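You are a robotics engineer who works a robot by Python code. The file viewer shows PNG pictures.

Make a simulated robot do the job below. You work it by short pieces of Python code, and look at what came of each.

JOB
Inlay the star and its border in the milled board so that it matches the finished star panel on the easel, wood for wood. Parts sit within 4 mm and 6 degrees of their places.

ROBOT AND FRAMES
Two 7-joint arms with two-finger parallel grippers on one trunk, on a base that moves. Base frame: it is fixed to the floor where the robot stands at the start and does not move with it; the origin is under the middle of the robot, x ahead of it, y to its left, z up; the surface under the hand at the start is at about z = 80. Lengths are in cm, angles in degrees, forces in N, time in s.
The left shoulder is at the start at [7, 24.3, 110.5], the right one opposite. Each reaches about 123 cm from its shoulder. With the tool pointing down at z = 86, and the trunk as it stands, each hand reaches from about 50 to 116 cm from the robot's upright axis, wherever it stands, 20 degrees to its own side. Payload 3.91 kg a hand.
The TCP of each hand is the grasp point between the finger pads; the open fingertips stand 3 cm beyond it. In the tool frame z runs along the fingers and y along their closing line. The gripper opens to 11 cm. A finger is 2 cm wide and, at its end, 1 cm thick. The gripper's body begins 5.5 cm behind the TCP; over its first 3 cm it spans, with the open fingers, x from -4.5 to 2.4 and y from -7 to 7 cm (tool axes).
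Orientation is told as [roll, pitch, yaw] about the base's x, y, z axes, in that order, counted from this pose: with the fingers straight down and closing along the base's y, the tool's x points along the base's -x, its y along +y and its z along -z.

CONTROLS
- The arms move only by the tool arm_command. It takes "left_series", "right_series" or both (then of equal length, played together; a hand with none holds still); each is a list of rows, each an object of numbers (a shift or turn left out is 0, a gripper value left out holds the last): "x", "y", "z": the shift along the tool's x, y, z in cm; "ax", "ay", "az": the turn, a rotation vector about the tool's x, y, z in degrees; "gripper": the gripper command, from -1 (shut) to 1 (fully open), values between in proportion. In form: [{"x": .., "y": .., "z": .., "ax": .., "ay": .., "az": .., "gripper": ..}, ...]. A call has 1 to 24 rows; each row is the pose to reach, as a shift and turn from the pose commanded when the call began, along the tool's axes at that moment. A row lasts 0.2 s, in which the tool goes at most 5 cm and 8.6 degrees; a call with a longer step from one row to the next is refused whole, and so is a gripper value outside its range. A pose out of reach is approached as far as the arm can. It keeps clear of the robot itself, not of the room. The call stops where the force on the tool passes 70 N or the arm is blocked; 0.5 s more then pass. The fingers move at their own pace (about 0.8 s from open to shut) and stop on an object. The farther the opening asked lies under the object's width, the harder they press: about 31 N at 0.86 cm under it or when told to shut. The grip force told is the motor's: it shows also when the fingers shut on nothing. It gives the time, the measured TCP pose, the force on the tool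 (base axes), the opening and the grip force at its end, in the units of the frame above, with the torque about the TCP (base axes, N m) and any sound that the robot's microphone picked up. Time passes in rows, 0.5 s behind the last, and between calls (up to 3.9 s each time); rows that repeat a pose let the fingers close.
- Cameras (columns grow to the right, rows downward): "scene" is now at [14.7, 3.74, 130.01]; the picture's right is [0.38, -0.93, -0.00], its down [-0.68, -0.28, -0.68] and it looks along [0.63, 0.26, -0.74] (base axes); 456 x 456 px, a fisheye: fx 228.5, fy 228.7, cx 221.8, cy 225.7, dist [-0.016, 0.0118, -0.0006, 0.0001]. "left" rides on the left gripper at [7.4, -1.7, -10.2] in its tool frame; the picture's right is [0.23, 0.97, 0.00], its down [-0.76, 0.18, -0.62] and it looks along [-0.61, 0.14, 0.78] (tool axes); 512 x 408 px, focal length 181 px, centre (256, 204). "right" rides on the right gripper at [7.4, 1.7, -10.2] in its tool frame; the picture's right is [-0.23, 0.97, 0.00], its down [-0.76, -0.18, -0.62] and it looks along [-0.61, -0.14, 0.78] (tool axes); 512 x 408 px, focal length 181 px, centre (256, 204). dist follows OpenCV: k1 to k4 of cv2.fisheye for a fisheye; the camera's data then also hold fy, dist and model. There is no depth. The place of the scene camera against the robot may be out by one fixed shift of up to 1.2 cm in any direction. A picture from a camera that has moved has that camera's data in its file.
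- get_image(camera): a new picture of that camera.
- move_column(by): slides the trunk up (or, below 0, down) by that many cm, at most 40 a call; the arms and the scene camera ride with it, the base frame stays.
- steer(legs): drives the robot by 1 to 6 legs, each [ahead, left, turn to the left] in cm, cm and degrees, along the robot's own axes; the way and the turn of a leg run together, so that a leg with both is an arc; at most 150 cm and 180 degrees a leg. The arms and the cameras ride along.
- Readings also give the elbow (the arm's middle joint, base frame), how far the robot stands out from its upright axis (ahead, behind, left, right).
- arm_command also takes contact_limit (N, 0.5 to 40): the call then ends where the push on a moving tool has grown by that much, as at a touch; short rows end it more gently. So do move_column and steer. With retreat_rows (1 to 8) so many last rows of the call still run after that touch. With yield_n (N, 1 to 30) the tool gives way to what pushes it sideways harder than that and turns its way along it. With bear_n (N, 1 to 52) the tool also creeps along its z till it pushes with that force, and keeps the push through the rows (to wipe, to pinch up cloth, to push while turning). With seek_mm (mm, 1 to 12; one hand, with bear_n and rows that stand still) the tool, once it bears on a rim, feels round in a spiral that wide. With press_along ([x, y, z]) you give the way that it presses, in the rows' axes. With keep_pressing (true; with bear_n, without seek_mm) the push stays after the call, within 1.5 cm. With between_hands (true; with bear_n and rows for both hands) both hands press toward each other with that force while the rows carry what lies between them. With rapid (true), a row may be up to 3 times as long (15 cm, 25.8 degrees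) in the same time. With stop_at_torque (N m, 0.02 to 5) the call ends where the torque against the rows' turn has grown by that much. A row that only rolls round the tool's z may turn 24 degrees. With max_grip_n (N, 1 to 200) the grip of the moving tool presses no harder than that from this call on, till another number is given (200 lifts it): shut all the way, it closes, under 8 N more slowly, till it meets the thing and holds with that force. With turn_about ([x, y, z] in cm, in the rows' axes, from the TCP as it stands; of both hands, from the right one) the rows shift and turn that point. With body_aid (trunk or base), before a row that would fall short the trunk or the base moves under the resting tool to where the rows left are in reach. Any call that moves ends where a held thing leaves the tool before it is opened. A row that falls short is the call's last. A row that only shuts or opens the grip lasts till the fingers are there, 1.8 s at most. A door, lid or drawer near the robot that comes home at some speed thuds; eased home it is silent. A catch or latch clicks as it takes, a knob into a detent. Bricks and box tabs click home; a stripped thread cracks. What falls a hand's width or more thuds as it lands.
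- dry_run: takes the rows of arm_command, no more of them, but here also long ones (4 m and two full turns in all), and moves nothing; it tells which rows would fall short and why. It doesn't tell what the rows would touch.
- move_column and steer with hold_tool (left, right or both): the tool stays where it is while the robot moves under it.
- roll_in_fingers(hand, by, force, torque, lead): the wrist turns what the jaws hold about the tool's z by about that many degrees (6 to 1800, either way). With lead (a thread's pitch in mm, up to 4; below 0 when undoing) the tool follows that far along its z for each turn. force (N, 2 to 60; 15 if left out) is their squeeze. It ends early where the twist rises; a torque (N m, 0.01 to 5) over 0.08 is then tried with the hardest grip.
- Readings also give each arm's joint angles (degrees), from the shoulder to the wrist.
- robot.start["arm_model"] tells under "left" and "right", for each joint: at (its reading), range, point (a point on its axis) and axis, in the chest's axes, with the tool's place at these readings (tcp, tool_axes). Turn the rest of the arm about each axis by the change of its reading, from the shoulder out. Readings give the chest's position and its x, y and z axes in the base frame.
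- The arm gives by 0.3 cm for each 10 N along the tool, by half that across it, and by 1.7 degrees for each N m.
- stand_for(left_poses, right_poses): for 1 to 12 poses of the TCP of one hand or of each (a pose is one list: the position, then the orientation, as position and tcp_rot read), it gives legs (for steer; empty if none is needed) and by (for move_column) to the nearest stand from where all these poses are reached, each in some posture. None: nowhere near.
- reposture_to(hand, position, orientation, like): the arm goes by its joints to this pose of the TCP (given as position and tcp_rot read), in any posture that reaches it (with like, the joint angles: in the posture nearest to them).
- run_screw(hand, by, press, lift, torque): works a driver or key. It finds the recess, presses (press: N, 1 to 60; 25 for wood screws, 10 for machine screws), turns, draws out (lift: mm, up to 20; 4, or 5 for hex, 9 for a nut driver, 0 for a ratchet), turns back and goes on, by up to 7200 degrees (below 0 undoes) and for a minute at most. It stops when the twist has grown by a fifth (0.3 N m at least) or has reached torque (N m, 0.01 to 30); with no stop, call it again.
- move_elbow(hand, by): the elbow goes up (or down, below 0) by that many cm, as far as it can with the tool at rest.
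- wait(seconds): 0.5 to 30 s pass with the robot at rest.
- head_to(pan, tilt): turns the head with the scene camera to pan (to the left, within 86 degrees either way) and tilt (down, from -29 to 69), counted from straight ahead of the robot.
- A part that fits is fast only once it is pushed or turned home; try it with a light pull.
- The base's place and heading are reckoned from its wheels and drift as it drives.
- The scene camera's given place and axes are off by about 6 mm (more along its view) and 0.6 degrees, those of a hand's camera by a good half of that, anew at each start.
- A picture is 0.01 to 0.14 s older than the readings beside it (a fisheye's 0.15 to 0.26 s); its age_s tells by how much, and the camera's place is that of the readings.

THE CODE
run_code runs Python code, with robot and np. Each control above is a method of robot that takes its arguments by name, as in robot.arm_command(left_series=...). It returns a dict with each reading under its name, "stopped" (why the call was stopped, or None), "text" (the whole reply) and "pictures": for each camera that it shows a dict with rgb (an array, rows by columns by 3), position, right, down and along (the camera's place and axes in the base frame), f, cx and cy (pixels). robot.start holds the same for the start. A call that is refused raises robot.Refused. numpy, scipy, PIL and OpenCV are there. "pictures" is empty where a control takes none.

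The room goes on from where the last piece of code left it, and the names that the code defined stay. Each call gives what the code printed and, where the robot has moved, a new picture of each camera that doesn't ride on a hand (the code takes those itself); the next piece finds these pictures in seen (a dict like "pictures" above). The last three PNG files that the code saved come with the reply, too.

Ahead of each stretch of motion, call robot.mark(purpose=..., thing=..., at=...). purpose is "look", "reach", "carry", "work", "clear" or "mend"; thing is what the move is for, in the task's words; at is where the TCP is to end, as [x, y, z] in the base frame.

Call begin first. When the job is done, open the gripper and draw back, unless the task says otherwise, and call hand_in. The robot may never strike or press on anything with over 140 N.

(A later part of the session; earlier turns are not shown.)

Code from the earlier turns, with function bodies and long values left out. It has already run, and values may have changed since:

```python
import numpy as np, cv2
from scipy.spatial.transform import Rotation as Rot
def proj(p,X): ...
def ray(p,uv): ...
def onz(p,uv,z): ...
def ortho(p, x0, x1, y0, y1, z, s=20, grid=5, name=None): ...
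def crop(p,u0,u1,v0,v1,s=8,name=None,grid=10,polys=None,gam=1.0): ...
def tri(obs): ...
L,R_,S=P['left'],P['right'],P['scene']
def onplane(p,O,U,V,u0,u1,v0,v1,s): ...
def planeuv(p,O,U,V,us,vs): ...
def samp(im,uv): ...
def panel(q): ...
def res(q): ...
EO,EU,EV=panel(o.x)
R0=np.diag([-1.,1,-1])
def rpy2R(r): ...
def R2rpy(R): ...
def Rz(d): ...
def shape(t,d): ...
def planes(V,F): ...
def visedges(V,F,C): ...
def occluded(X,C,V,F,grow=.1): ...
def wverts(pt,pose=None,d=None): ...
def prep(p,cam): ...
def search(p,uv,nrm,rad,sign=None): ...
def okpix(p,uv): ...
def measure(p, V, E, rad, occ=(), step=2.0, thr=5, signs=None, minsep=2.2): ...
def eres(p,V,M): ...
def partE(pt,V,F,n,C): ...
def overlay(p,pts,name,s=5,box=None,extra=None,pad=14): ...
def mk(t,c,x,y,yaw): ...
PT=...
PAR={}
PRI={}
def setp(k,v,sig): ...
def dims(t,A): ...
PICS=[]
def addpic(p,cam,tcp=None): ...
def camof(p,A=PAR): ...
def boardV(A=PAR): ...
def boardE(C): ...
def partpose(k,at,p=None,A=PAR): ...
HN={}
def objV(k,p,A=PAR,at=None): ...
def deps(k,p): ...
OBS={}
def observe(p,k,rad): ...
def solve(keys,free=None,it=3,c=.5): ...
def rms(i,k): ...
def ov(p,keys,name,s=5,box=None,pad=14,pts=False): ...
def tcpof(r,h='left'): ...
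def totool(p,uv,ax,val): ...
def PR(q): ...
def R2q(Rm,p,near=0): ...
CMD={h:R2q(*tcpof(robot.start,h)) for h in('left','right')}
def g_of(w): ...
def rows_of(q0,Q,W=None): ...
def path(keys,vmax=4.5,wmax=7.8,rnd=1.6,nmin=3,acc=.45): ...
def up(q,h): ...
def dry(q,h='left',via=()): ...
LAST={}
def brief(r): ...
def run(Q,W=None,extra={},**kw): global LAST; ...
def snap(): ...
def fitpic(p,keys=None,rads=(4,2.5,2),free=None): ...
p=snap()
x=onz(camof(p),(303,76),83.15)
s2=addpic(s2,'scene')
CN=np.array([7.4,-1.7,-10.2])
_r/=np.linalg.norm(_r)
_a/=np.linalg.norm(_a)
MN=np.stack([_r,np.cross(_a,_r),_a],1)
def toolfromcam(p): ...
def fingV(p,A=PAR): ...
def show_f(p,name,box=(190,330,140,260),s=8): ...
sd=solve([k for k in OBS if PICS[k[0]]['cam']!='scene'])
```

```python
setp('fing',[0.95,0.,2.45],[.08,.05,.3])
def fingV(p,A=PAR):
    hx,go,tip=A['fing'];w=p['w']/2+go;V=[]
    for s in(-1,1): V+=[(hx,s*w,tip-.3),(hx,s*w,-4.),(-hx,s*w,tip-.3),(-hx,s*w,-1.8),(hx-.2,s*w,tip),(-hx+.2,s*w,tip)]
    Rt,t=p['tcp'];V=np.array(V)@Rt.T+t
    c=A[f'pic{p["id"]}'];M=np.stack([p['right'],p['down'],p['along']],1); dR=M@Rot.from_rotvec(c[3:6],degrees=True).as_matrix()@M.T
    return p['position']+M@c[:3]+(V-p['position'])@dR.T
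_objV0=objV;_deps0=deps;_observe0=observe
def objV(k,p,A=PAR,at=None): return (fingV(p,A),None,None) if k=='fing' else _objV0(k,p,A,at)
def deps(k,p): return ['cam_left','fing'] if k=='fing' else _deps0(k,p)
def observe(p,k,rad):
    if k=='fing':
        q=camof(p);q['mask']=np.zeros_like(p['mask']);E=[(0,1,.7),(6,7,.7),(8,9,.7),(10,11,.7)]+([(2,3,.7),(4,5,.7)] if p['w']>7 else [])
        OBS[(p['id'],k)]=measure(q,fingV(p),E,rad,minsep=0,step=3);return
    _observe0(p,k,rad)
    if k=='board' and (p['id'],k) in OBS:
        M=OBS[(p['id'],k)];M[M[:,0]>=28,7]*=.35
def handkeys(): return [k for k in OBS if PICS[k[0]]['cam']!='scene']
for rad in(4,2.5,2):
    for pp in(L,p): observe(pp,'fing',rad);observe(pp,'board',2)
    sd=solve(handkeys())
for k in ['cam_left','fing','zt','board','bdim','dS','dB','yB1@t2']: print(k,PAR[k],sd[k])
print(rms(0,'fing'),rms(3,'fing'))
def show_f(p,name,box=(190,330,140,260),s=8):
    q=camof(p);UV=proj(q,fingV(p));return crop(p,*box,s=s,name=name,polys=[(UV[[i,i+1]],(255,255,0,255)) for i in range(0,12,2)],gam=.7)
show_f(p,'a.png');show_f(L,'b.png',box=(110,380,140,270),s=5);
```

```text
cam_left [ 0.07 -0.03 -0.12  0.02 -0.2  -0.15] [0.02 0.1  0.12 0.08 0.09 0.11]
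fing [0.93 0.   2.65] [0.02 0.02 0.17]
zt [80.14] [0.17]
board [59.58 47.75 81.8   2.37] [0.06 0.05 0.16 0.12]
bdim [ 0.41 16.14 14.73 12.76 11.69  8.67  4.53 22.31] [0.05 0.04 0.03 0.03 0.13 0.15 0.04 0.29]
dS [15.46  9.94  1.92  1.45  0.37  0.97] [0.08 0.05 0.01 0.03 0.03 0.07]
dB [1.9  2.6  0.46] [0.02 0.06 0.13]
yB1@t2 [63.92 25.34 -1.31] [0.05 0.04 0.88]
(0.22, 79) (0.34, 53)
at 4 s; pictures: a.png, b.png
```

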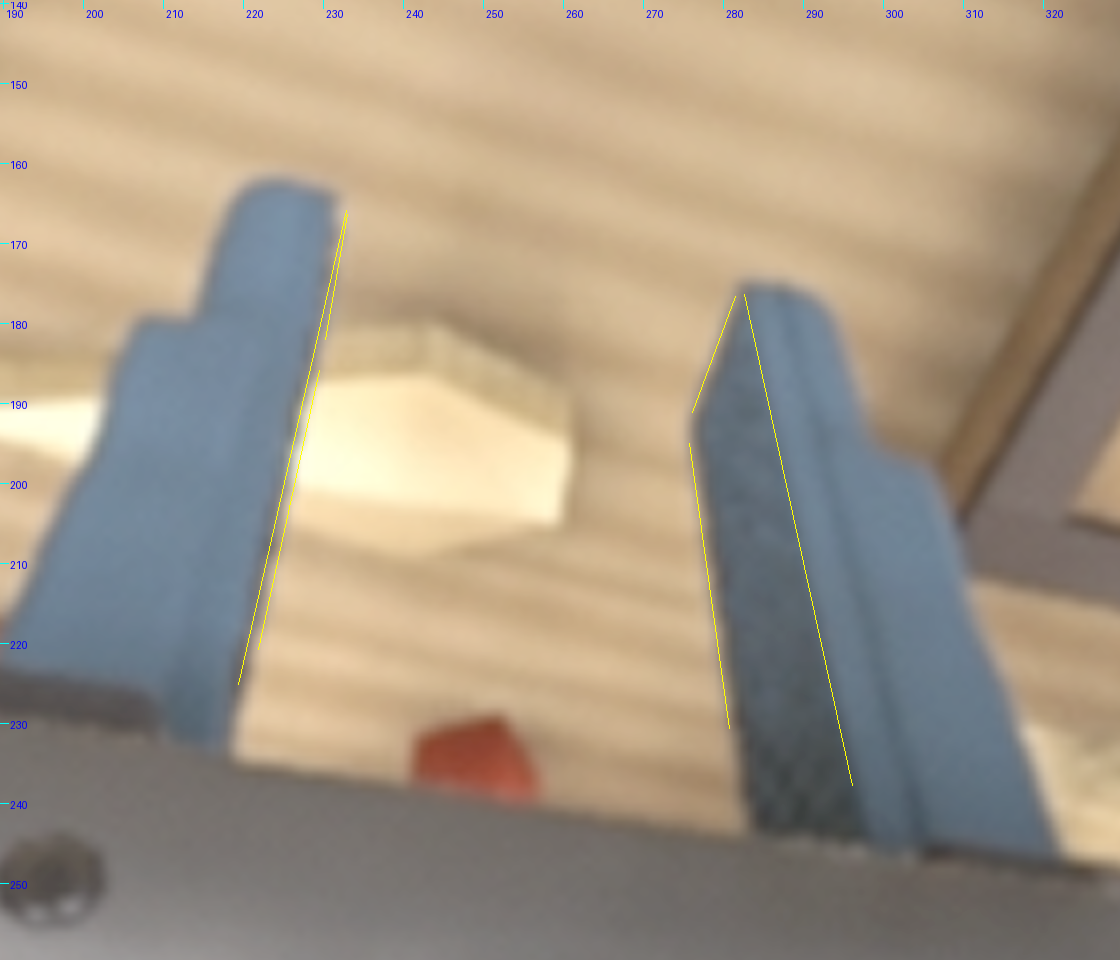

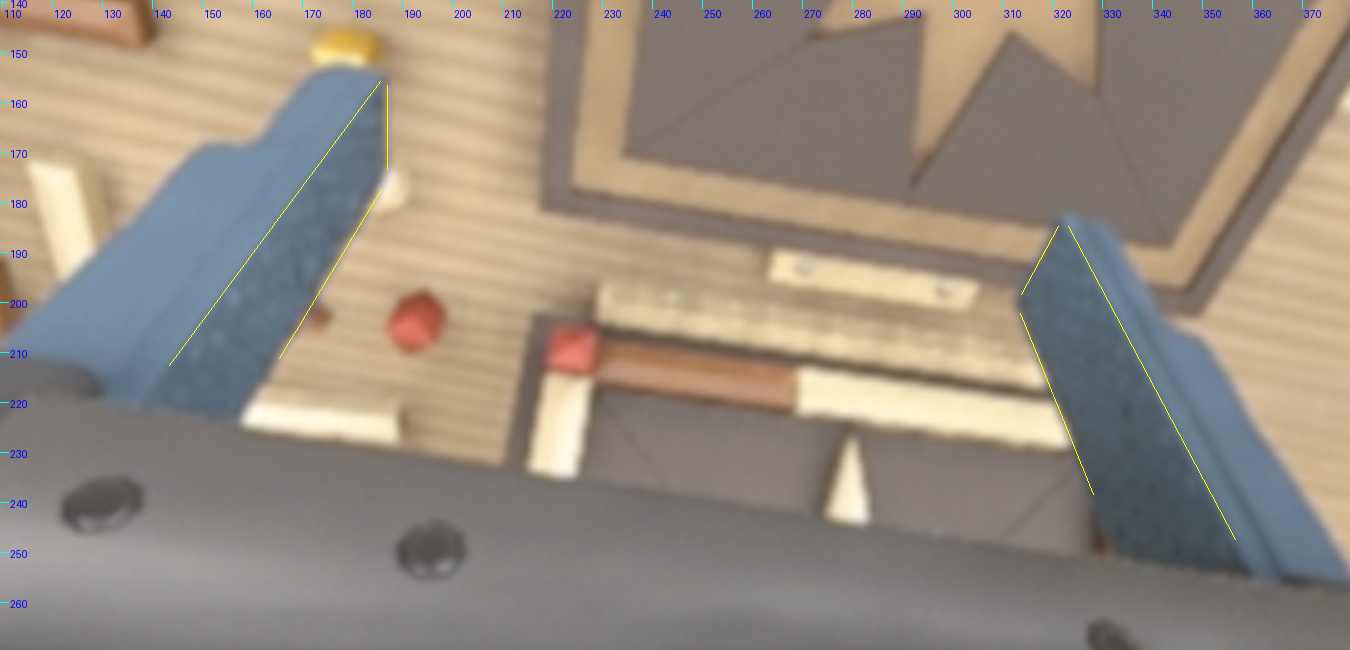

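```python
def est(p,near=None):
    Rt,t=p['tcp'];c=PAR[f'pic{p["id"]}'];M=np.stack([p['right'],p['down'],p['along']],1); dR=M@Rot.from_rotvec(c[3:6],degrees=True).as_matrix()@M.T
    return R2q(dR@Rt,p['position']+M@c[:3]+dR@(t-p['position']),near=CMD['left'][3] if near is None else near)
def snap():
    p=robot.get_image(camera='left')['pictures']['left']; p=addpic(p,'left',toolfromcam(p)); p['w']=LAST['left_gripper_width']; p['cmd']=CMD['left'].copy()
    p['read']=R2q(*tcpof(LAST),near=CMD['left'][3]); print('pic',p['id'],'cam-cmd',est(p)-p['cmd'],'read-cam',p['read']-est(p)); return p
OFF=est(p)-CMD['left'];print(OFF)
v=PAR['yB1@t2'];g=np.array([v[0],v[1],83.7,v[2],0,0])-OFF
robot.mark(purpose='reach',thing='yellow corner block',at=(g+OFF)[:3].tolist())
Q=path([CMD['left'],up(g,4),g],rnd=1.2,vmax=3.5);print(Q)
r=run(Q,[2.9]*len(Q))
p=snap();sd=fitpic(p);print(est(p),PAR['yB1@t2'])
ov(p,list(PT)+['board'],'a.png',s=3,box=(0,512,0,300));
```

```text
[ 0.13 -0.02  0.3   0.    0.1   0.05]
[[70.31 24.24 88.35  3.48 -0.01 -0.01]
 [68.06 24.63 88.03  1.83 -0.04 -0.02]
 [65.3  25.11 87.56 -0.2  -0.08 -0.04]
 [63.83 25.36 85.65 -1.29 -0.1  -0.05]
 [63.79 25.37 84.01 -1.31 -0.1  -0.05]
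 [63.79 25.37 83.4  -1.31 -0.1  -0.05]]
t 5.1 stop None pos [63.77, 25.3, 83.77] [0.0, -0.1, -1.3] F [-0.2, 1.1, -0.2] T [-0.03, 0.04, -0.01] w 2.89 0.1 
   j [66.8, 57.5, -71.0, 122.8, 78.8, -95.7, 61.4] elb [36.95, 68.36, 98.87]
   meas-cmd [-0.02 -0.07  0.37  0.01  0.09 -0.05]
pic 5 cam-cmd [ 0.05  0.13  0.26 -0.04  0.04 -0.05] read-cam [-0.07 -0.19  0.11  0.05  0.06  0.  ]
{'bL1': (0.11, 153), 'cS1': (0.21, 110), 'rB2': (0.13, 20), 'yB1': (0.21, 63), 'cR1': (0.17, 175), 'cR3': (0.24, 12), 'rR': (0.22, 71), 'yR1': (0.24, 20), 'board': (0.06, 301)}
[63.89 25.51 83.71 -1.32  0.01 -0.16] [63.89 25.34 -1.46]
at 5 s; pictures: scene, a.png
```

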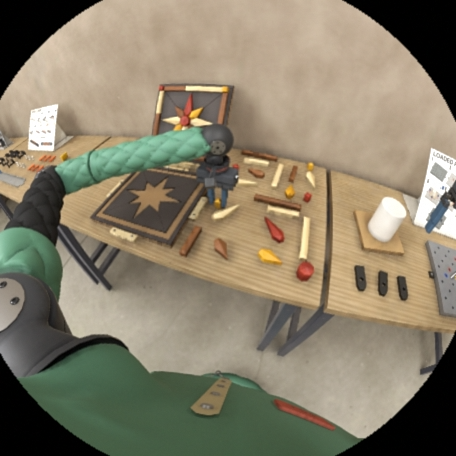

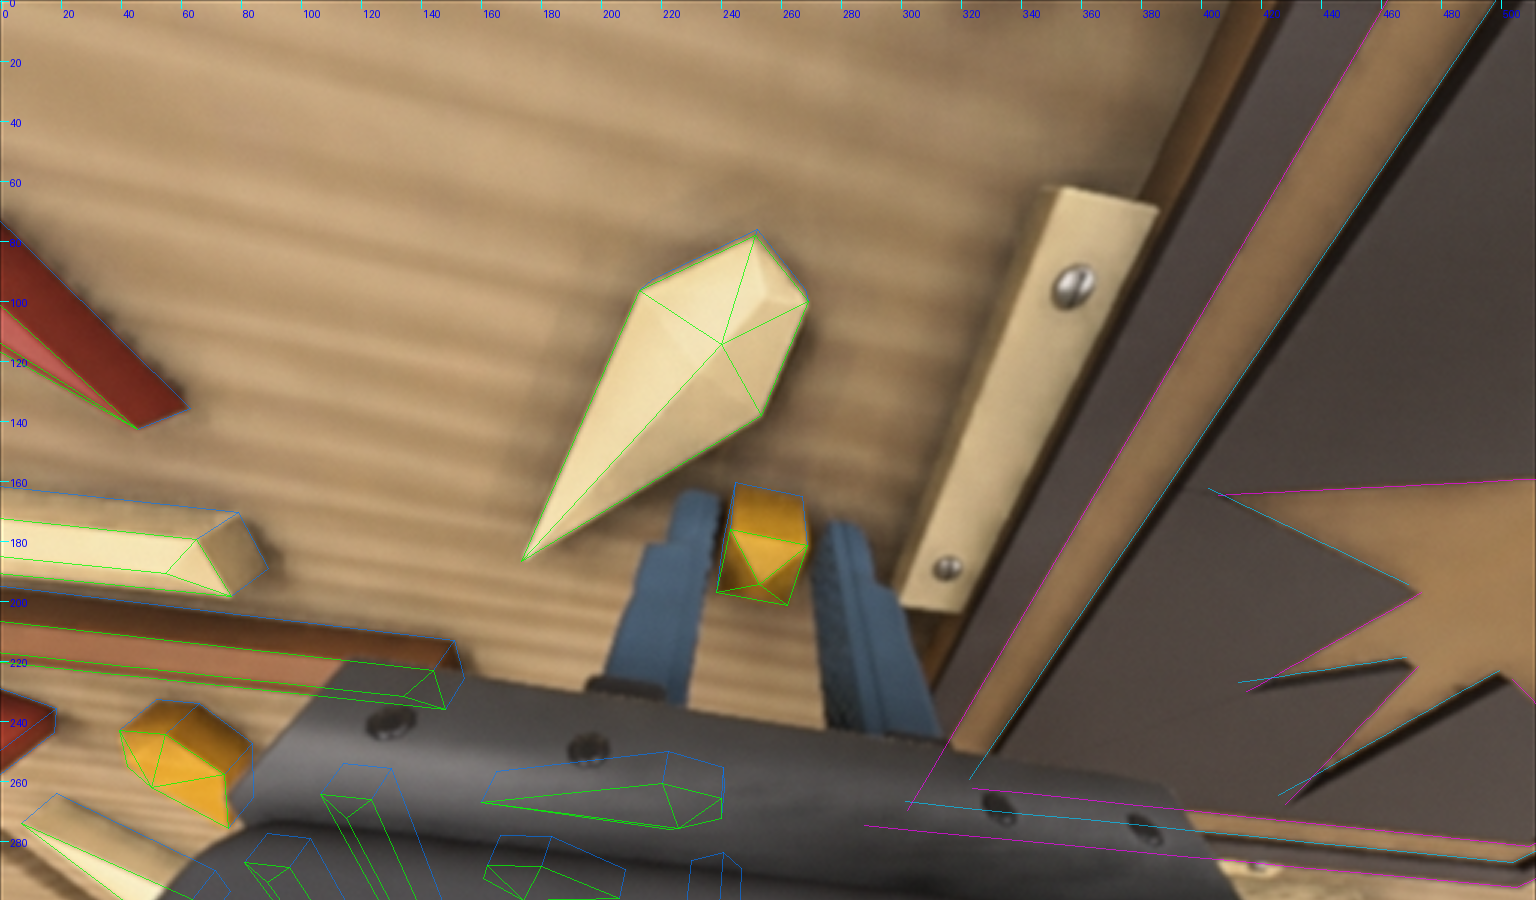

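```python
def tohand(k,p,tag='h',yawsig=3):
    Rm,t=partpose(k,PT[k]['at']); e=est(p); Rt=PR(e); key=f'{k}@{tag}'
    HN[key]=Rt.T@Rm; v=Rt.T@(t-e[:3]); v[1]=0 if abs(v[1])<.5 else v[1]
    setp(key,np.r_[v,0,0,0],[.3,.2,.04,.7,.7,yawsig]); PT[k]['at']=tag; p['state'][k]=tag
r=run([CMD['left']],[0.])
p=snap()
others=[k for k in list(PT)+['board'] if k!='yB1']
sd=fitpic(p,others,rads=(3,2));tohand('yB1',p);sd=fitpic(p,['yB1'],rads=(3,2,2))
print(est(p),PAR['yB1@h'],sd['yB1@h'])
for k in ['cam_left','fing','zt','board','bdim','dS','dB']: print(k,PAR[k],sd[k])
ov(p,['yB1'],'a.png',s=12,pad=25);crop(p,160,290,60,195,s=8,name='b.png',gam=1.5);
```

```text
t 5.9 stop None pos [63.73, 25.36, 83.53] [0.1, -0.1, -1.3] F [0.0, 0.2, 0.1] T [0.0, 0.03, 0.0] w 1.79 30.9 
   j [66.9, 57.3, -71.0, 122.7, 78.8, -95.7, 61.4] elb [36.87, 67.91, 98.85]
   meas-cmd [-0.06 -0.01  0.13  0.01  0.19 -0.05]
pic 6 cam-cmd [ 0.24  0.14  0.28 -0.04  0.21 -0.07] read-cam [-0.3  -0.15 -0.15  0.06 -0.02  0.02]
{'bL1': (0.12, 150), 'cS1': (0.25, 110), 'rB2': (0.17, 20), 'cR1': (0.19, 178), 'cR3': (0.2, 10), 'rR': (0.15, 74), 'yR1': (0.12, 20), 'board': (0.06, 300)}
{'yB1': (0.22, 50)}
[63.95 25.44 83.61 -1.34  0.05 -0.07] [ 0.03 -0.02  3.49  0.02 -0.08  0.89] [0.09 0.05 0.04 0.65 0.63 1.72]
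cam_left [ 0.08 -0.01 -0.15 -0.03 -0.23 -0.1 ] [0.02 0.08 0.1  0.05 0.08 0.09]
fing [0.93 0.   2.62] [0.02 0.02 0.14]
zt [80.14] [0.13]
board [59.61 47.79 81.81  2.27] [0.06 0.04 0.13 0.11]
bdim [ 0.41 16.16 14.74 12.77 11.75  8.71  4.55 22.4 ] [0.03 0.03 0.03 0.02 0.09 0.11 0.03 0.2 ]
dS [15.45  9.93  1.92  1.48  0.39  0.96] [0.07 0.05 0.01 0.02 0.01 0.07]
dB [1.9  2.59 0.66] [0.01 0.03 0.07]
at 6 s; pictures: scene, a.png, b.png
```

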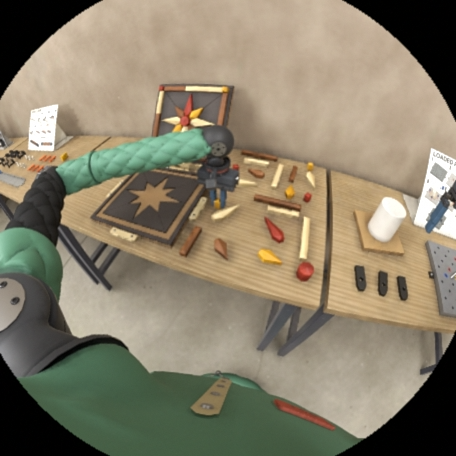

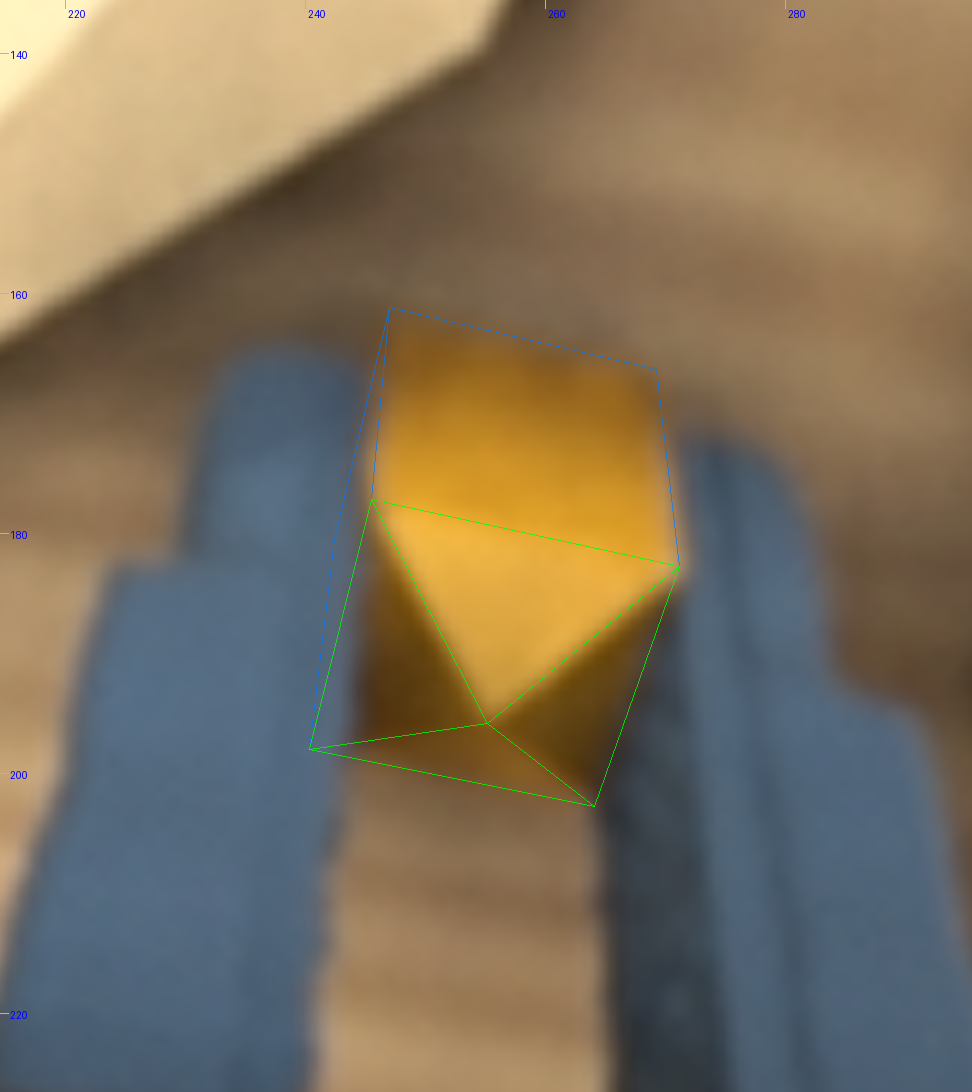

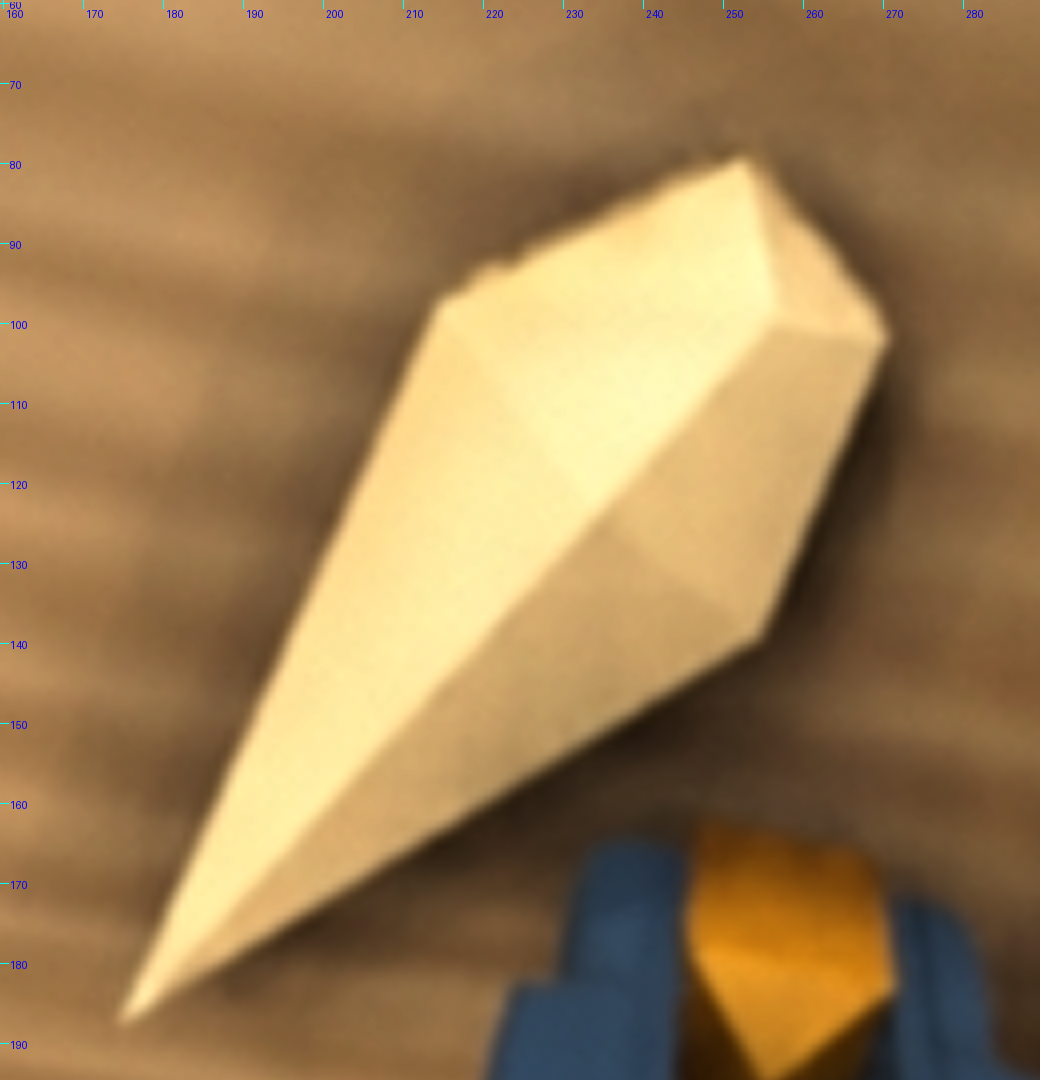

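```python
for k in PRI:
    if k.startswith('pic'): PRI[k]=(PRI[k][0],np.array([.1]*3+[.1]*3))
def addpic(p,cam,tcp=None):
    prep(p,cam); p['id']=len(PICS); p['state']={k:pt['at'] for k,pt in PT.items()}; p['tcp']=tcp; PICS.append(p)
    setp(f'pic{p["id"]}',[0]*6,[.1]*3+[.1]*3); return p
_shape0=shape
def shape(t,d):
    if t not in('RL','RS'): return _shape0(t,d)
    poly=[(d['b'],0),(0,d['w']),(-d['a'],d['w0']),(-d['a'],-d['w0']),(0,-d['w'])]
    V=np.array([(x,y,0) for x,y in poly]+[(x,y,d['h']) for x,y in poly]+[(d['xa'],0,d['h']+d['hr']),(d['xb'],0,d['h']+d['hr'])],float)
    F=[[4,3,2,1,0]]+[[i,(i+1)%5,5+(i+1)%5,5+i] for i in range(5)]+[[5,6,10],[6,11,10],[6,7,11],[7,8,11],[8,9,11],[9,10,11],[9,5,10]]
    return V,F,5
_dims0=dims
def dims(t,A):
    d=_dims0(t,A)
    if t in('RL','RS'): d['xb']=A['dR'][9]
    return d
v=PAR['dR'];setp('dR',np.r_[v[:6],.7,.25,.1,-1.6],[.3,.2,.2,.5,.5,.3,.2,.3,.3,.3])
_partE0=partE
def partE(pt,V,F,n,C):
    E=_partE0(pt,V,F,n,C)
    if pt['t'] in('RL','RS'): E=[(i,j,w) for i,j,w in E if (i,j) not in((6,11),(9,11))]; E=[(i,j,0 if (i,j) in((6,10),(9,10)) else w) for i,j,w in E]
    return E
PRI['yB1@h']=(np.array([0,0,PRI['yB1@h'][0][2],0,0,0]),np.array([.3,.03,.06,.5,.5,.3]))
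HN['yB1@h']=R0.copy();PAR['yB1@h'][3:]=0
for rad in(2.5,2):
    for (i,k) in list(OBS):
        if PICS[i]['cam']!='scene' and k in PT and (PT[k]['t'][0]=='R' or k=='yB1'): observe(PICS[i],k,rad)
    sd=solve(handkeys())
for k in ['cam_left','fing','zt','board','bdim','dS','dB','dR','yB1@h']: print(k,PAR[k],sd[k])
print(est(PICS[5])-PICS[5]['cmd'],est(PICS[6])-PICS[6]['cmd'],PAR['yB1@t2'])
def slots():
    c=(PAR['bdim'][2]+PAR['bdim'][3])/2; LL,LS,W=PAR['dS'][:3]; gap=(2*c-PAR['dB'][0]-LL-LS)/3; e=c-PAR['dB'][0]/2-gap
    l=e-LL/2; s=e-LS/2
    return {'SW':(-c,c),'NE':(c,-c),'SE':(-c,-c),'NW':(c,c),'NL':(c,-l),'NS':(c,s),'EL':(l,-c),'ES':(-s,-c),'SL':(-c,l),'SS':(-c,-s),'WL':(-l,c),'WS':(s,c)},gap
print(slots())
def toolfor(k,uv,yawb,dz=0):
    # tool pose that puts the held part at board place uv, yaw yawb, dz above the recess floor
    b=PAR['board'];key=f'{k}@{PT[k]["at"]}';v=PAR[key];Rh=Rot.from_rotvec(v[3:6],degrees=True).as_matrix()@HN[key]
    Rw=Rz(b[3]+yawb);tw=b[:3]+Rz(b[3])@np.array([uv[0],uv[1],-PAR['bdim'][0]+dz]);Rt=Rw@Rh.T
    return Rt,tw-Rt@v[:3]
OFF=(est(PICS[5])-PICS[5]['cmd']+est(PICS[6])-PICS[6]['cmd'])/2
q=R2q(*toolfor('yB1',slots()[0]['SW'],0,1.0),near=0);print(q,OFF)
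robot.mark(purpose='carry',thing='yellow corner block',at=up(q,-1)[:3].tolist())
q-=OFF; zc=88.3
Q=path([CMD['left'],np.r_[CMD['left'][:2],zc,CMD['left'][3:]],np.r_[q[:2],zc,q[3:]],q]);print(Q[:,:4])
r=run(Q)
p=snap();sd=fitpic(p);print(est(p)-p['cmd'],PAR['yB1@h'])
for k in ['cam_left','fing','zt','board','bdim']: print(k,PAR[k],sd[k])
ov(p,['yB1','board'],'a.png',s=3,box=(0,512,0,300));ov(p,['yB1','board'],'b.png',s=12,box=(210,310,130,220));
```

```text
cam_left [ 0.03 -0.   -0.18 -0.06 -0.05 -0.28] [0.03 0.07 0.09 0.07 0.1  0.12]
fing [0.94 0.01 2.6 ] [0.02 0.02 0.14]
zt [80.16] [0.14]
board [59.52 47.77 81.83  2.54] [0.08 0.1  0.14 0.15]
bdim [ 0.42 16.17 14.76 12.78 11.77  8.73  4.56 22.41] [0.03 0.06 0.06 0.05 0.1  0.12 0.03 0.2 ]
dS [15.44  9.93  1.92  1.48  0.39  0.95] [0.09 0.06 0.01 0.02 0.01 0.07]
dB [1.9  2.58 0.67] [0.01 0.03 0.07]
dR [ 2.28  0.76  1.72  7.5   4.26  1.49  0.9   0.25  0.06 -1.82] [0.02 0.01 0.01 0.04 0.07 0.02 0.04 0.26 0.3  0.05]
yB1@h [ 0.01 -0.01  3.49 -0.06 -0.04  0.01] [0.08 0.02 0.06 0.44 0.47 0.3 ]
[ 0.16  0.17  0.34 -0.02  0.1  -0.1 ] [ 0.17  0.07  0.2  -0.02  0.13 -0.03] [63.93 25.35 -1.23]
({'SW': (np.float64(-13.77009002501379), np.float64(13.77009002501379)), 'NE': (np.float64(13.77009002501379), np.float64(-13.77009002501379)), 'SE': (np.float64(-13.77009002501379), np.float64(-13.77009002501379)), 'NW': (np.float64(13.77009002501379), np.float64(13.77009002501379)), 'NL': (np.float64(13.77009002501379), np.float64(-5.009002384548797)), 'NS': (np.float64(13.77009002501379), np.float64(7.764955574009036)), 'EL': (np.float64(5.009002384548797), np.float64(-13.77009002501379)), 'ES': (np.float64(-7.764955574009036), np.float64(-13.77009002501379)), 'SL': (np.float64(-13.77009002501379), np.float64(5.009002384548797)), 'SS': (np.float64(-13.77009002501379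), np.float64(-7.764955574009036)), 'WL': (np.float64(-5.009002384548797), np.float64(13.77009002501379)), 'WS': (np.float64(7.764955574009036), np.float64(13.77009002501379))}, np.float64(0.0909072688634159))
[45.16 60.92 85.91  2.55 -0.06  0.03] [ 0.17  0.12  0.27 -0.02  0.12 -0.06]
[[63.79 25.37 84.91 -1.31]
 [63.3  26.29 87.96 -1.21]
 [61.36 29.96 88.3  -0.81]
 [59.39 33.66 88.3  -0.41]
 [57.43 37.36 88.3  -0.  ]
 [55.47 41.07 88.3   0.4 ]
 [53.5  44.77 88.3   0.81]
 [51.54 48.47 88.3   1.22]
 [49.57 52.17 88.3   1.62]
 [47.61 55.88 88.3   2.03]
 [45.77 59.34 88.16  2.41]
 [45.05 60.7  86.54  2.55]
 [45.   60.8  85.64  2.57]]
t 9.6 stop None pos [45.06, 60.6, 85.83] [0.0, 0.1, 2.5] F [-1.0, 0.1, 0.1] T [0.03, 0.0, -0.02] w 1.79 30.8 
   j [61.0, 104.3, -72.6, 127.8, 88.9, -77.1, 27.2] elb [-1.19, 77.32, 116.62]
   meas-cmd [ 0.06 -0.2   0.19 -0.07  0.17  0.  ]
pic 7 cam-cmd [ 0.38 -0.    0.15 -0.02 -0.02 -0.02] read-cam [-0.31 -0.2   0.04 -0.04  0.19  0.03]
{'yB1': (0.26, 45), 'bR2': (0.05, 7), 'board': (0.07, 225)}
[ 0.23 -0.07  0.19 -0.06  0.02  0.03] [ 0.04  0.    3.49 -0.08  0.    0.02]
cam_left [ 0.07 -0.02 -0.15 -0.05 -0.19 -0.1 ] [0.02 0.07 0.09 0.06 0.08 0.09]
fing [0.93 0.   2.63] [0.02 0.02 0.13]
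zt [80.12] [0.11]
board [59.64 47.81 81.79  2.3 ] [0.06 0.06 0.12 0.11]
bdim [ 0.41 16.17 14.75 12.78 11.79  8.73  4.55 22.44] [0.03 0.04 0.04 0.03 0.09 0.11 0.03 0.19]
at 10 s; pictures: scene, a.png, b.png
```

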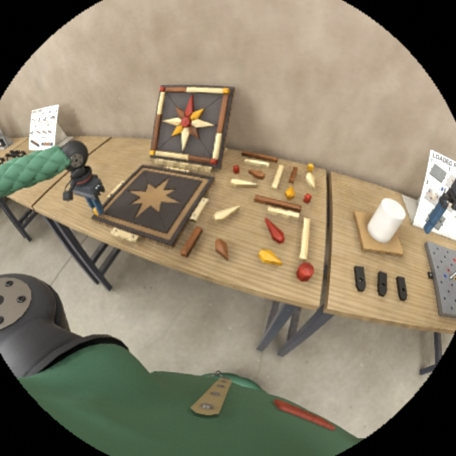

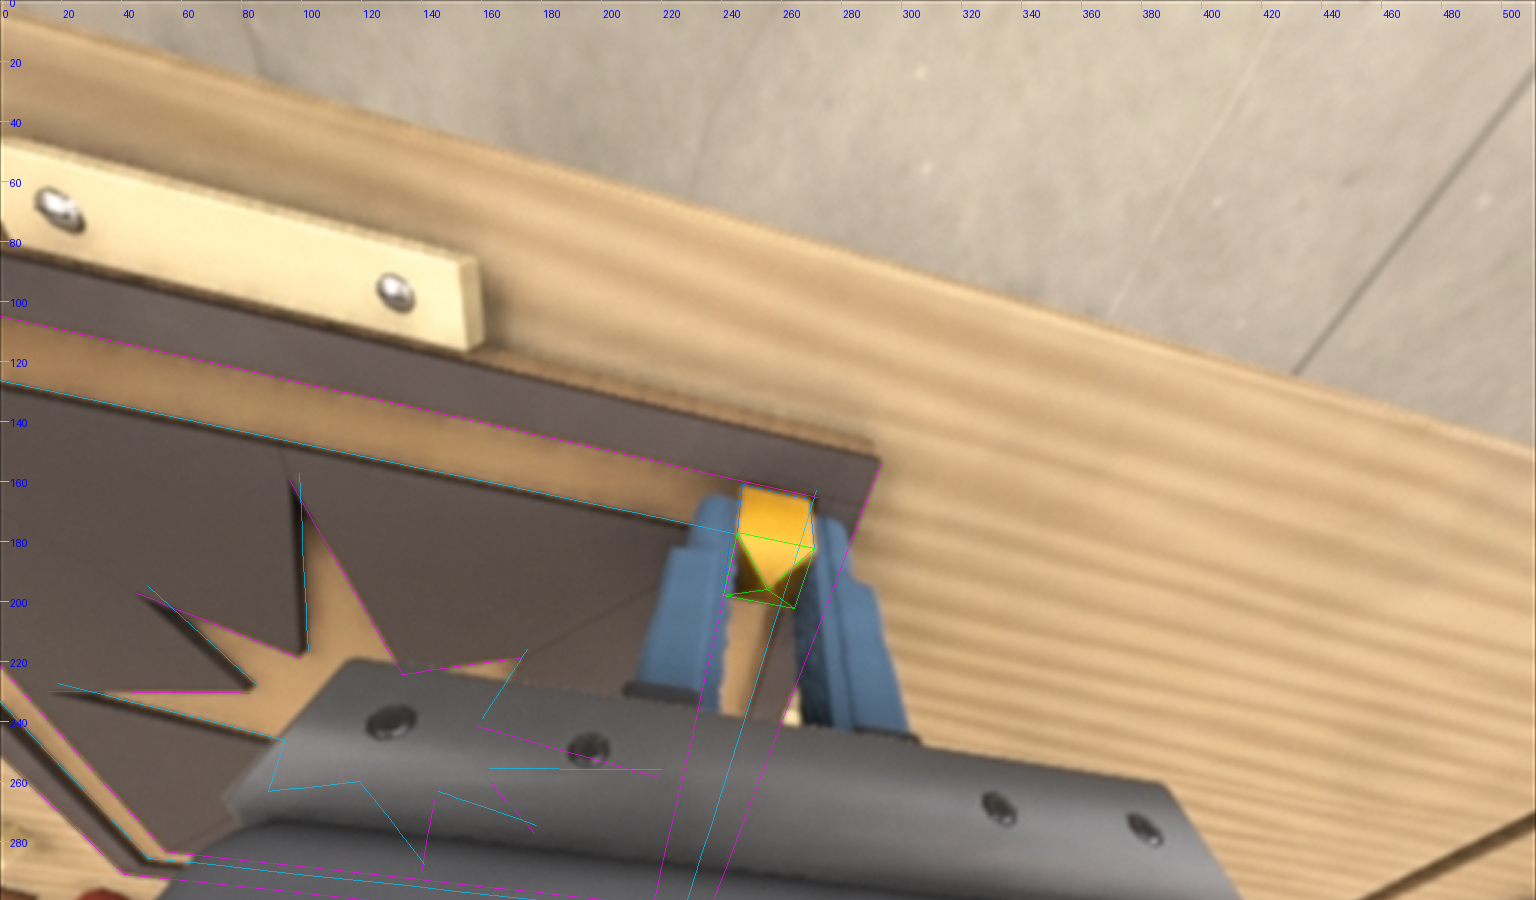

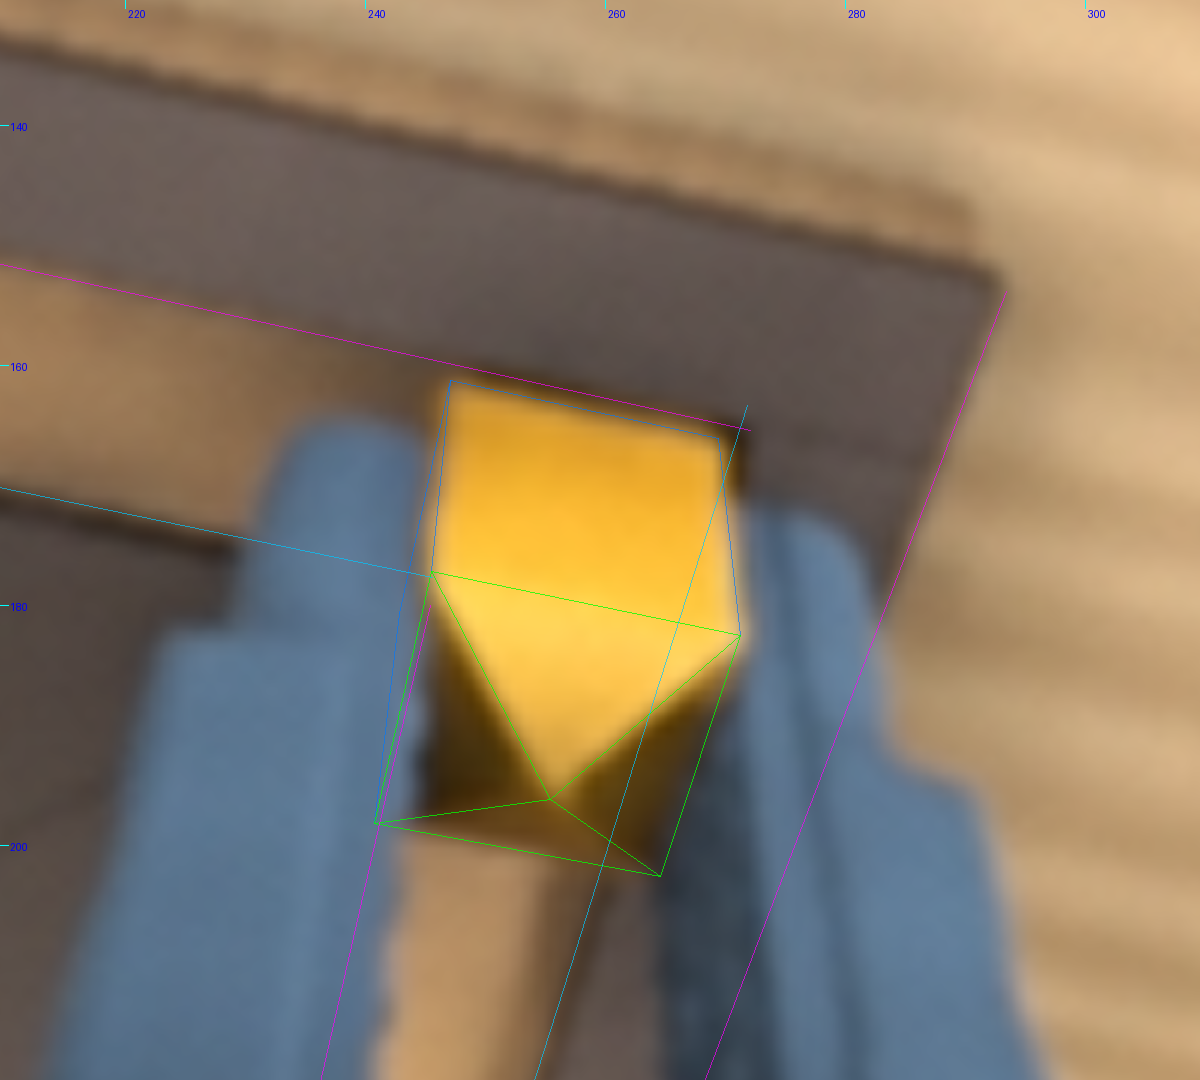

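```python
def rel(k,p):
    Rm,t=partpose(k,p['state'][k],p);b=PAR['board'];Rb=Rz(b[3]);u=Rb.T@(t-b[:3]);u[2]+=PAR['bdim'][0];q=R2q(Rb.T@Rm@R0,u);return q
def lower(k,p,uv,yawb,zs=(.7,.45,.2,0,-.15),lim=6,**kw):
    e=est(p);off=e-p['cmd'];Q=[R2q(*toolfor(k,uv,yawb,z),near=e[3])-off for z in zs]
    print('rel',rel(k,p),'target',np.round(uv,2),yawb,'corr',Q[0]-p['cmd']);return run(Q,contact_limit=lim,**kw)
print(rel('yB1',p))
r=lower('yB1',p,slots()[0]['SW'],0)
p=snap();sd=fitpic(p,['yB1','board'],rads=(3,2));print(est(p)-p['cmd'],rel('yB1',p))
ov(p,['yB1','board'],'b.png',s=12,box=(210,310,130,220));
```

```text
[-13.94  13.49   0.96   0.19  -0.08   0.14]
rel [-13.94  13.49   0.96   0.19  -0.08   0.14] target [-13.77  13.77] 0 corr [ 0.15  0.28 -0.26 -0.19  0.08 -0.14]
t 11.0 stop None pos [45.19, 60.8, 84.83] [0.0, 0.1, 2.5] F [0.1, -0.6, 5.0] T [-0.02, 0.03, 0.02] w 1.79 30.7 
   j [60.3, 104.0, -73.2, 127.3, 88.2, -76.0, 26.9] elb [-1.19, 77.33, 116.36]
   meas-cmd [ 0.04 -0.28  0.3   0.13  0.09  0.14]
pic 8 cam-cmd [ 0.22 -0.15  0.32  0.11  0.02  0.25] read-cam [-0.18 -0.13 -0.02  0.02  0.07 -0.11]
{'yB1': (0.3, 44), 'board': (0.04, 211)}
[ 0.24 -0.13  0.37  0.11  0.01  0.22] [-13.76  13.71   0.06   0.14   0.06   0.05]
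at 11 s; pictures: scene, b.png
```

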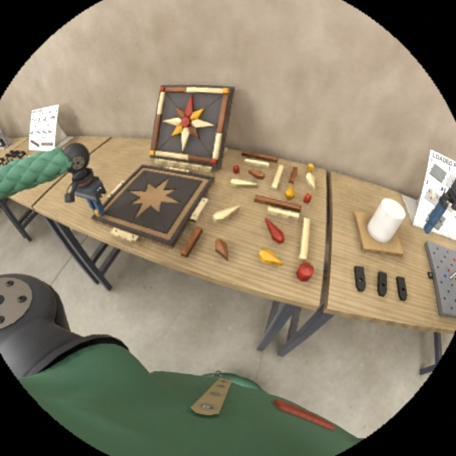

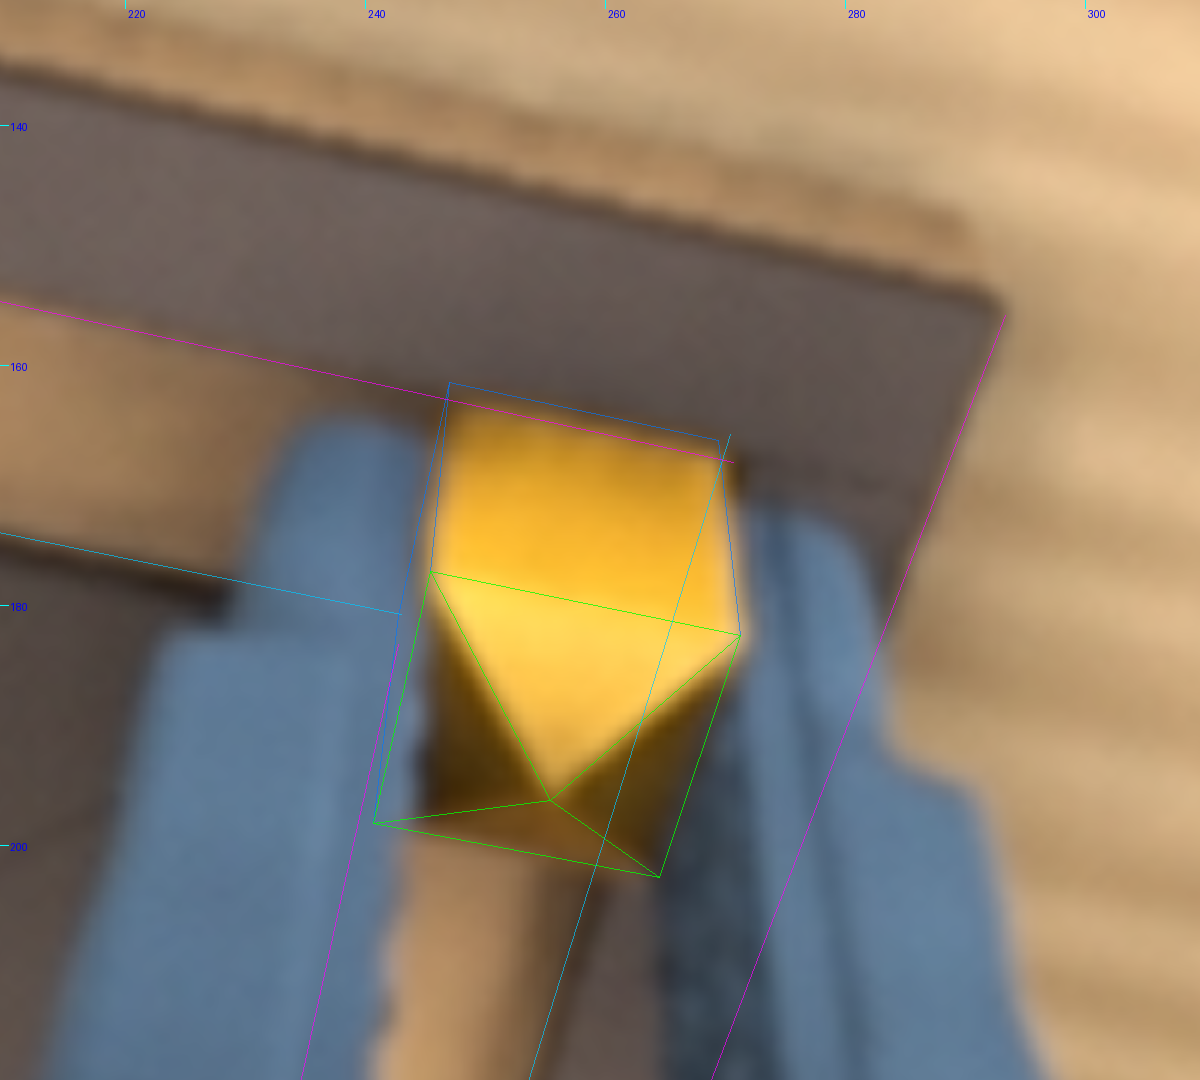

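```python
def toboard(k,p):
    q=rel(k,p); setp(f'{k}@b',[q[0],q[1],q[3]],[.3,.3,3]); PT[k]['at']='b'
def graspq(k,yaw,gx=0,tip=.62,tilt=0,roll=0):
    Rm,t=partpose(k,PT[k]['at']); h=dims(PT[k]['t'],PAR)['h']; c,s=np.cos(np.radians(yaw)),np.sin(np.radians(yaw))
    q=np.array([0,0,0,yaw,s*tilt+c*roll,-c*tilt+s*roll]); z=PR(q)[:,2]; T=PAR['fing'][2]
    low=tip+.93*abs(np.sin(np.radians(tilt))); mid=(low+h)/2
    q[:3]=t+Rm@[gx,0,mid]+z*((mid-low)/-z[2]-T); return q
def pyaw(k,near):
    y=PAR[f'{k}@{PT[k]["at"]}'][2]; m={'B':90,'C':45}.get(PT[k]['t'],180); return y+m*round((near-y)/m)
def box(x,y,z,n=5): return np.stack(np.meshgrid(*[np.linspace(*v,n) for v in(x,y,z)]),-1).reshape(-1,3)
_u=np.random.RandomState(0).randn(150,3);_u/=np.linalg.norm(_u,axis=1)[:,None]
HAND=np.r_[box((-4.5,2.4),(-5.6,5.6),(-11.5,-5.5),7),box((5,9.2),(-3.6,.3),(-12.5,-8.3),3),_u*4.4+[0,0,-19],box((-1,1),(-3,3),(-5,2.6),3)]
NW_=np.array([np.cos(np.radians(2.3)),np.sin(np.radians(2.3)),0]); EN=np.cross(EU,EV)
def clear(Q):
    de=dw=99
    for q in Q:
        X=HAND@PR(q).T+q[:3]; dw=min(dw,102-(X@NW_).max()); d=X-EO
        o=np.stack([np.abs(d@EU)-16.6,np.abs(d@EV)-16.6,np.abs(d@EN+2)-4.0],1); de=min(de,(np.linalg.norm(np.maximum(o,0),axis=1)+np.minimum(o.max(1),0)).min())
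    return round(float(de),2),round(float(dw),2)
ZC=89.3
def travel(q0,q1,zc=ZC,via=()):
    z=max(zc,q1[2]); return path([q0,np.r_[q0[:2],z,q0[3:]]]+[np.array(v,float) for v in via]+[np.r_[q1[:2],z,q1[3:]],q1],rnd=1.3)
GS={}
def approach(k,yaw,gx=0,tip=.62,tilt=0,roll=0,w=3.0,hov=3.3,rel_w=None,name=None,via=(),go=True):
    GS.update(k=k,yaw=yaw,gx=gx,tip=tip,tilt=tilt,roll=roll,w=w,name=name)
    g=graspq(k,pyaw(k,yaw),gx,tip,tilt,roll); q0=CMD['left']; Q=list(travel(q0,up(g,hov)-OFF,via=via))
    W=[(rel_w if (rel_w and q[2]<q0[2]+2.5 and i<4) else w) for i,q in enumerate(Q)]
    if rel_w: Q=[q0]+Q;W=[rel_w]+W
    print('rows',len(Q),'clear',clear(Q),clear([g]),'g',g)
    d=robot.dry_run(left_series=rows_of(q0,Q[:24]))['text']; 
    if d!='every row is in reach' or not go: print(d); return
    robot.mark(purpose='reach',thing=name,at=g[:3].tolist())
    for i in range(0,len(Q),24):
        if run(Q[i:i+24],W[i:i+24])['stopped']: return
toboard('yB1',p);OFF=np.array([.15,.05,.27,0,.05,0])
for t in(0,12,16): print(t,clear([graspq('rB1',38.5,0,.8,t)]),clear([graspq('rB1',-51.5,0,.8,t)]))
approach('rB1',38.5,tip=.8,tilt=15,rel_w=2.9,name='red corner block',hov=3.6,go=False)
```

```text
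0 (-0.38, 9.63) (0.16, 9.39)
12 (0.74, 10.94) (-1.2, 10.35)
16 (1.3, 11.41) (-1.54, 10.69)
rows 16 clear (1.36, 11.45) (1.15, 11.29) g [ 84.04  26.79  83.69  38.41   9.32 -11.75]
every row is in reach
at 11 s; pictures: scene
```

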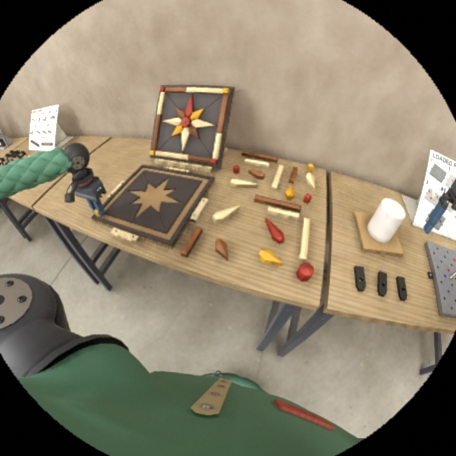

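```python
def look(k=None,show=True,rads=(4,2.5,2)):
    global OFF
    p=snap(); keys=list(PT)+['board']
    # first the picture's own pose and the target, then everything
    for rad in rads:
        for kk in keys: observe(p,kk,rad)
        mine=[x for x in OBS if x[0]==p['id']]
        solve(mine,free=lambda b:b==f'pic{p["id"]}',it=2)
        if k: solve([x for x in handkeys() if x[1]==k],free=lambda b:b.startswith(k+'@'),it=2)
    for kk in keys: observe(p,kk,2)
    global SD; SD=solve(handkeys(),it=2)
    print({kk:rms(p['id'],kk) for kk in keys if (p['id'],kk) in OBS}); print('off',est(p)-p['cmd'],'sd',SD.get(f'pic{p["id"]}'))
    if k: key=f'{k}@{PT[k]["at"]}'; print(key,PAR[key],SD.get(key))
    if show: ov(p,keys,'a.png',s=3,box=(0,512,0,290))
    return p
approach('rB1',38.5,tip=.8,tilt=20,rel_w=2.9,name='red corner block',hov=3.6)
p=look('rB1')
```

```text
rows 16 clear (1.39, 12.04) (1.89, 11.89) g [ 83.91  26.69  83.7   38.41  12.43 -15.67]
t 16.1 stop None pos [83.75, 26.63, 87.04] [0.0, -20.0, 38.3] F [0.9, 0.4, 0.0] T [0.02, -0.04, 0.05] w 2.99 0.0 
   j [70.7, 45.4, -69.1, 102.4, 57.6, -99.1, 88.6] elb [45.74, 60.3, 98.38]
   meas-cmd [-0.01 -0.01  0.01 -0.11  0.02 -0.02]
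pic 9 cam-cmd [ 0.22  0.1  -0.03 -0.19 -0.01 -0.07] read-cam [-0.24 -0.11  0.04  0.08  0.03  0.04]
{'bL2': (0.14, 207), 'cL1': (0.07, 33), 'cS2': (0.24, 131), 'rB1': (0.23, 55), 'cR2': (0.33, 139), 'bR2': (0.18, 254), 'board': (0.23, 142)}
off [ 0.2   0.02  0.03 -0.19  0.04 -0.1 ] sd [0.06 0.05 0.05 0.08 0.06 0.06]
rB1@t [84.45 27.05 38.01] [0.08 0.06 1.84]
at 16 s; pictures: scene, a.png
```

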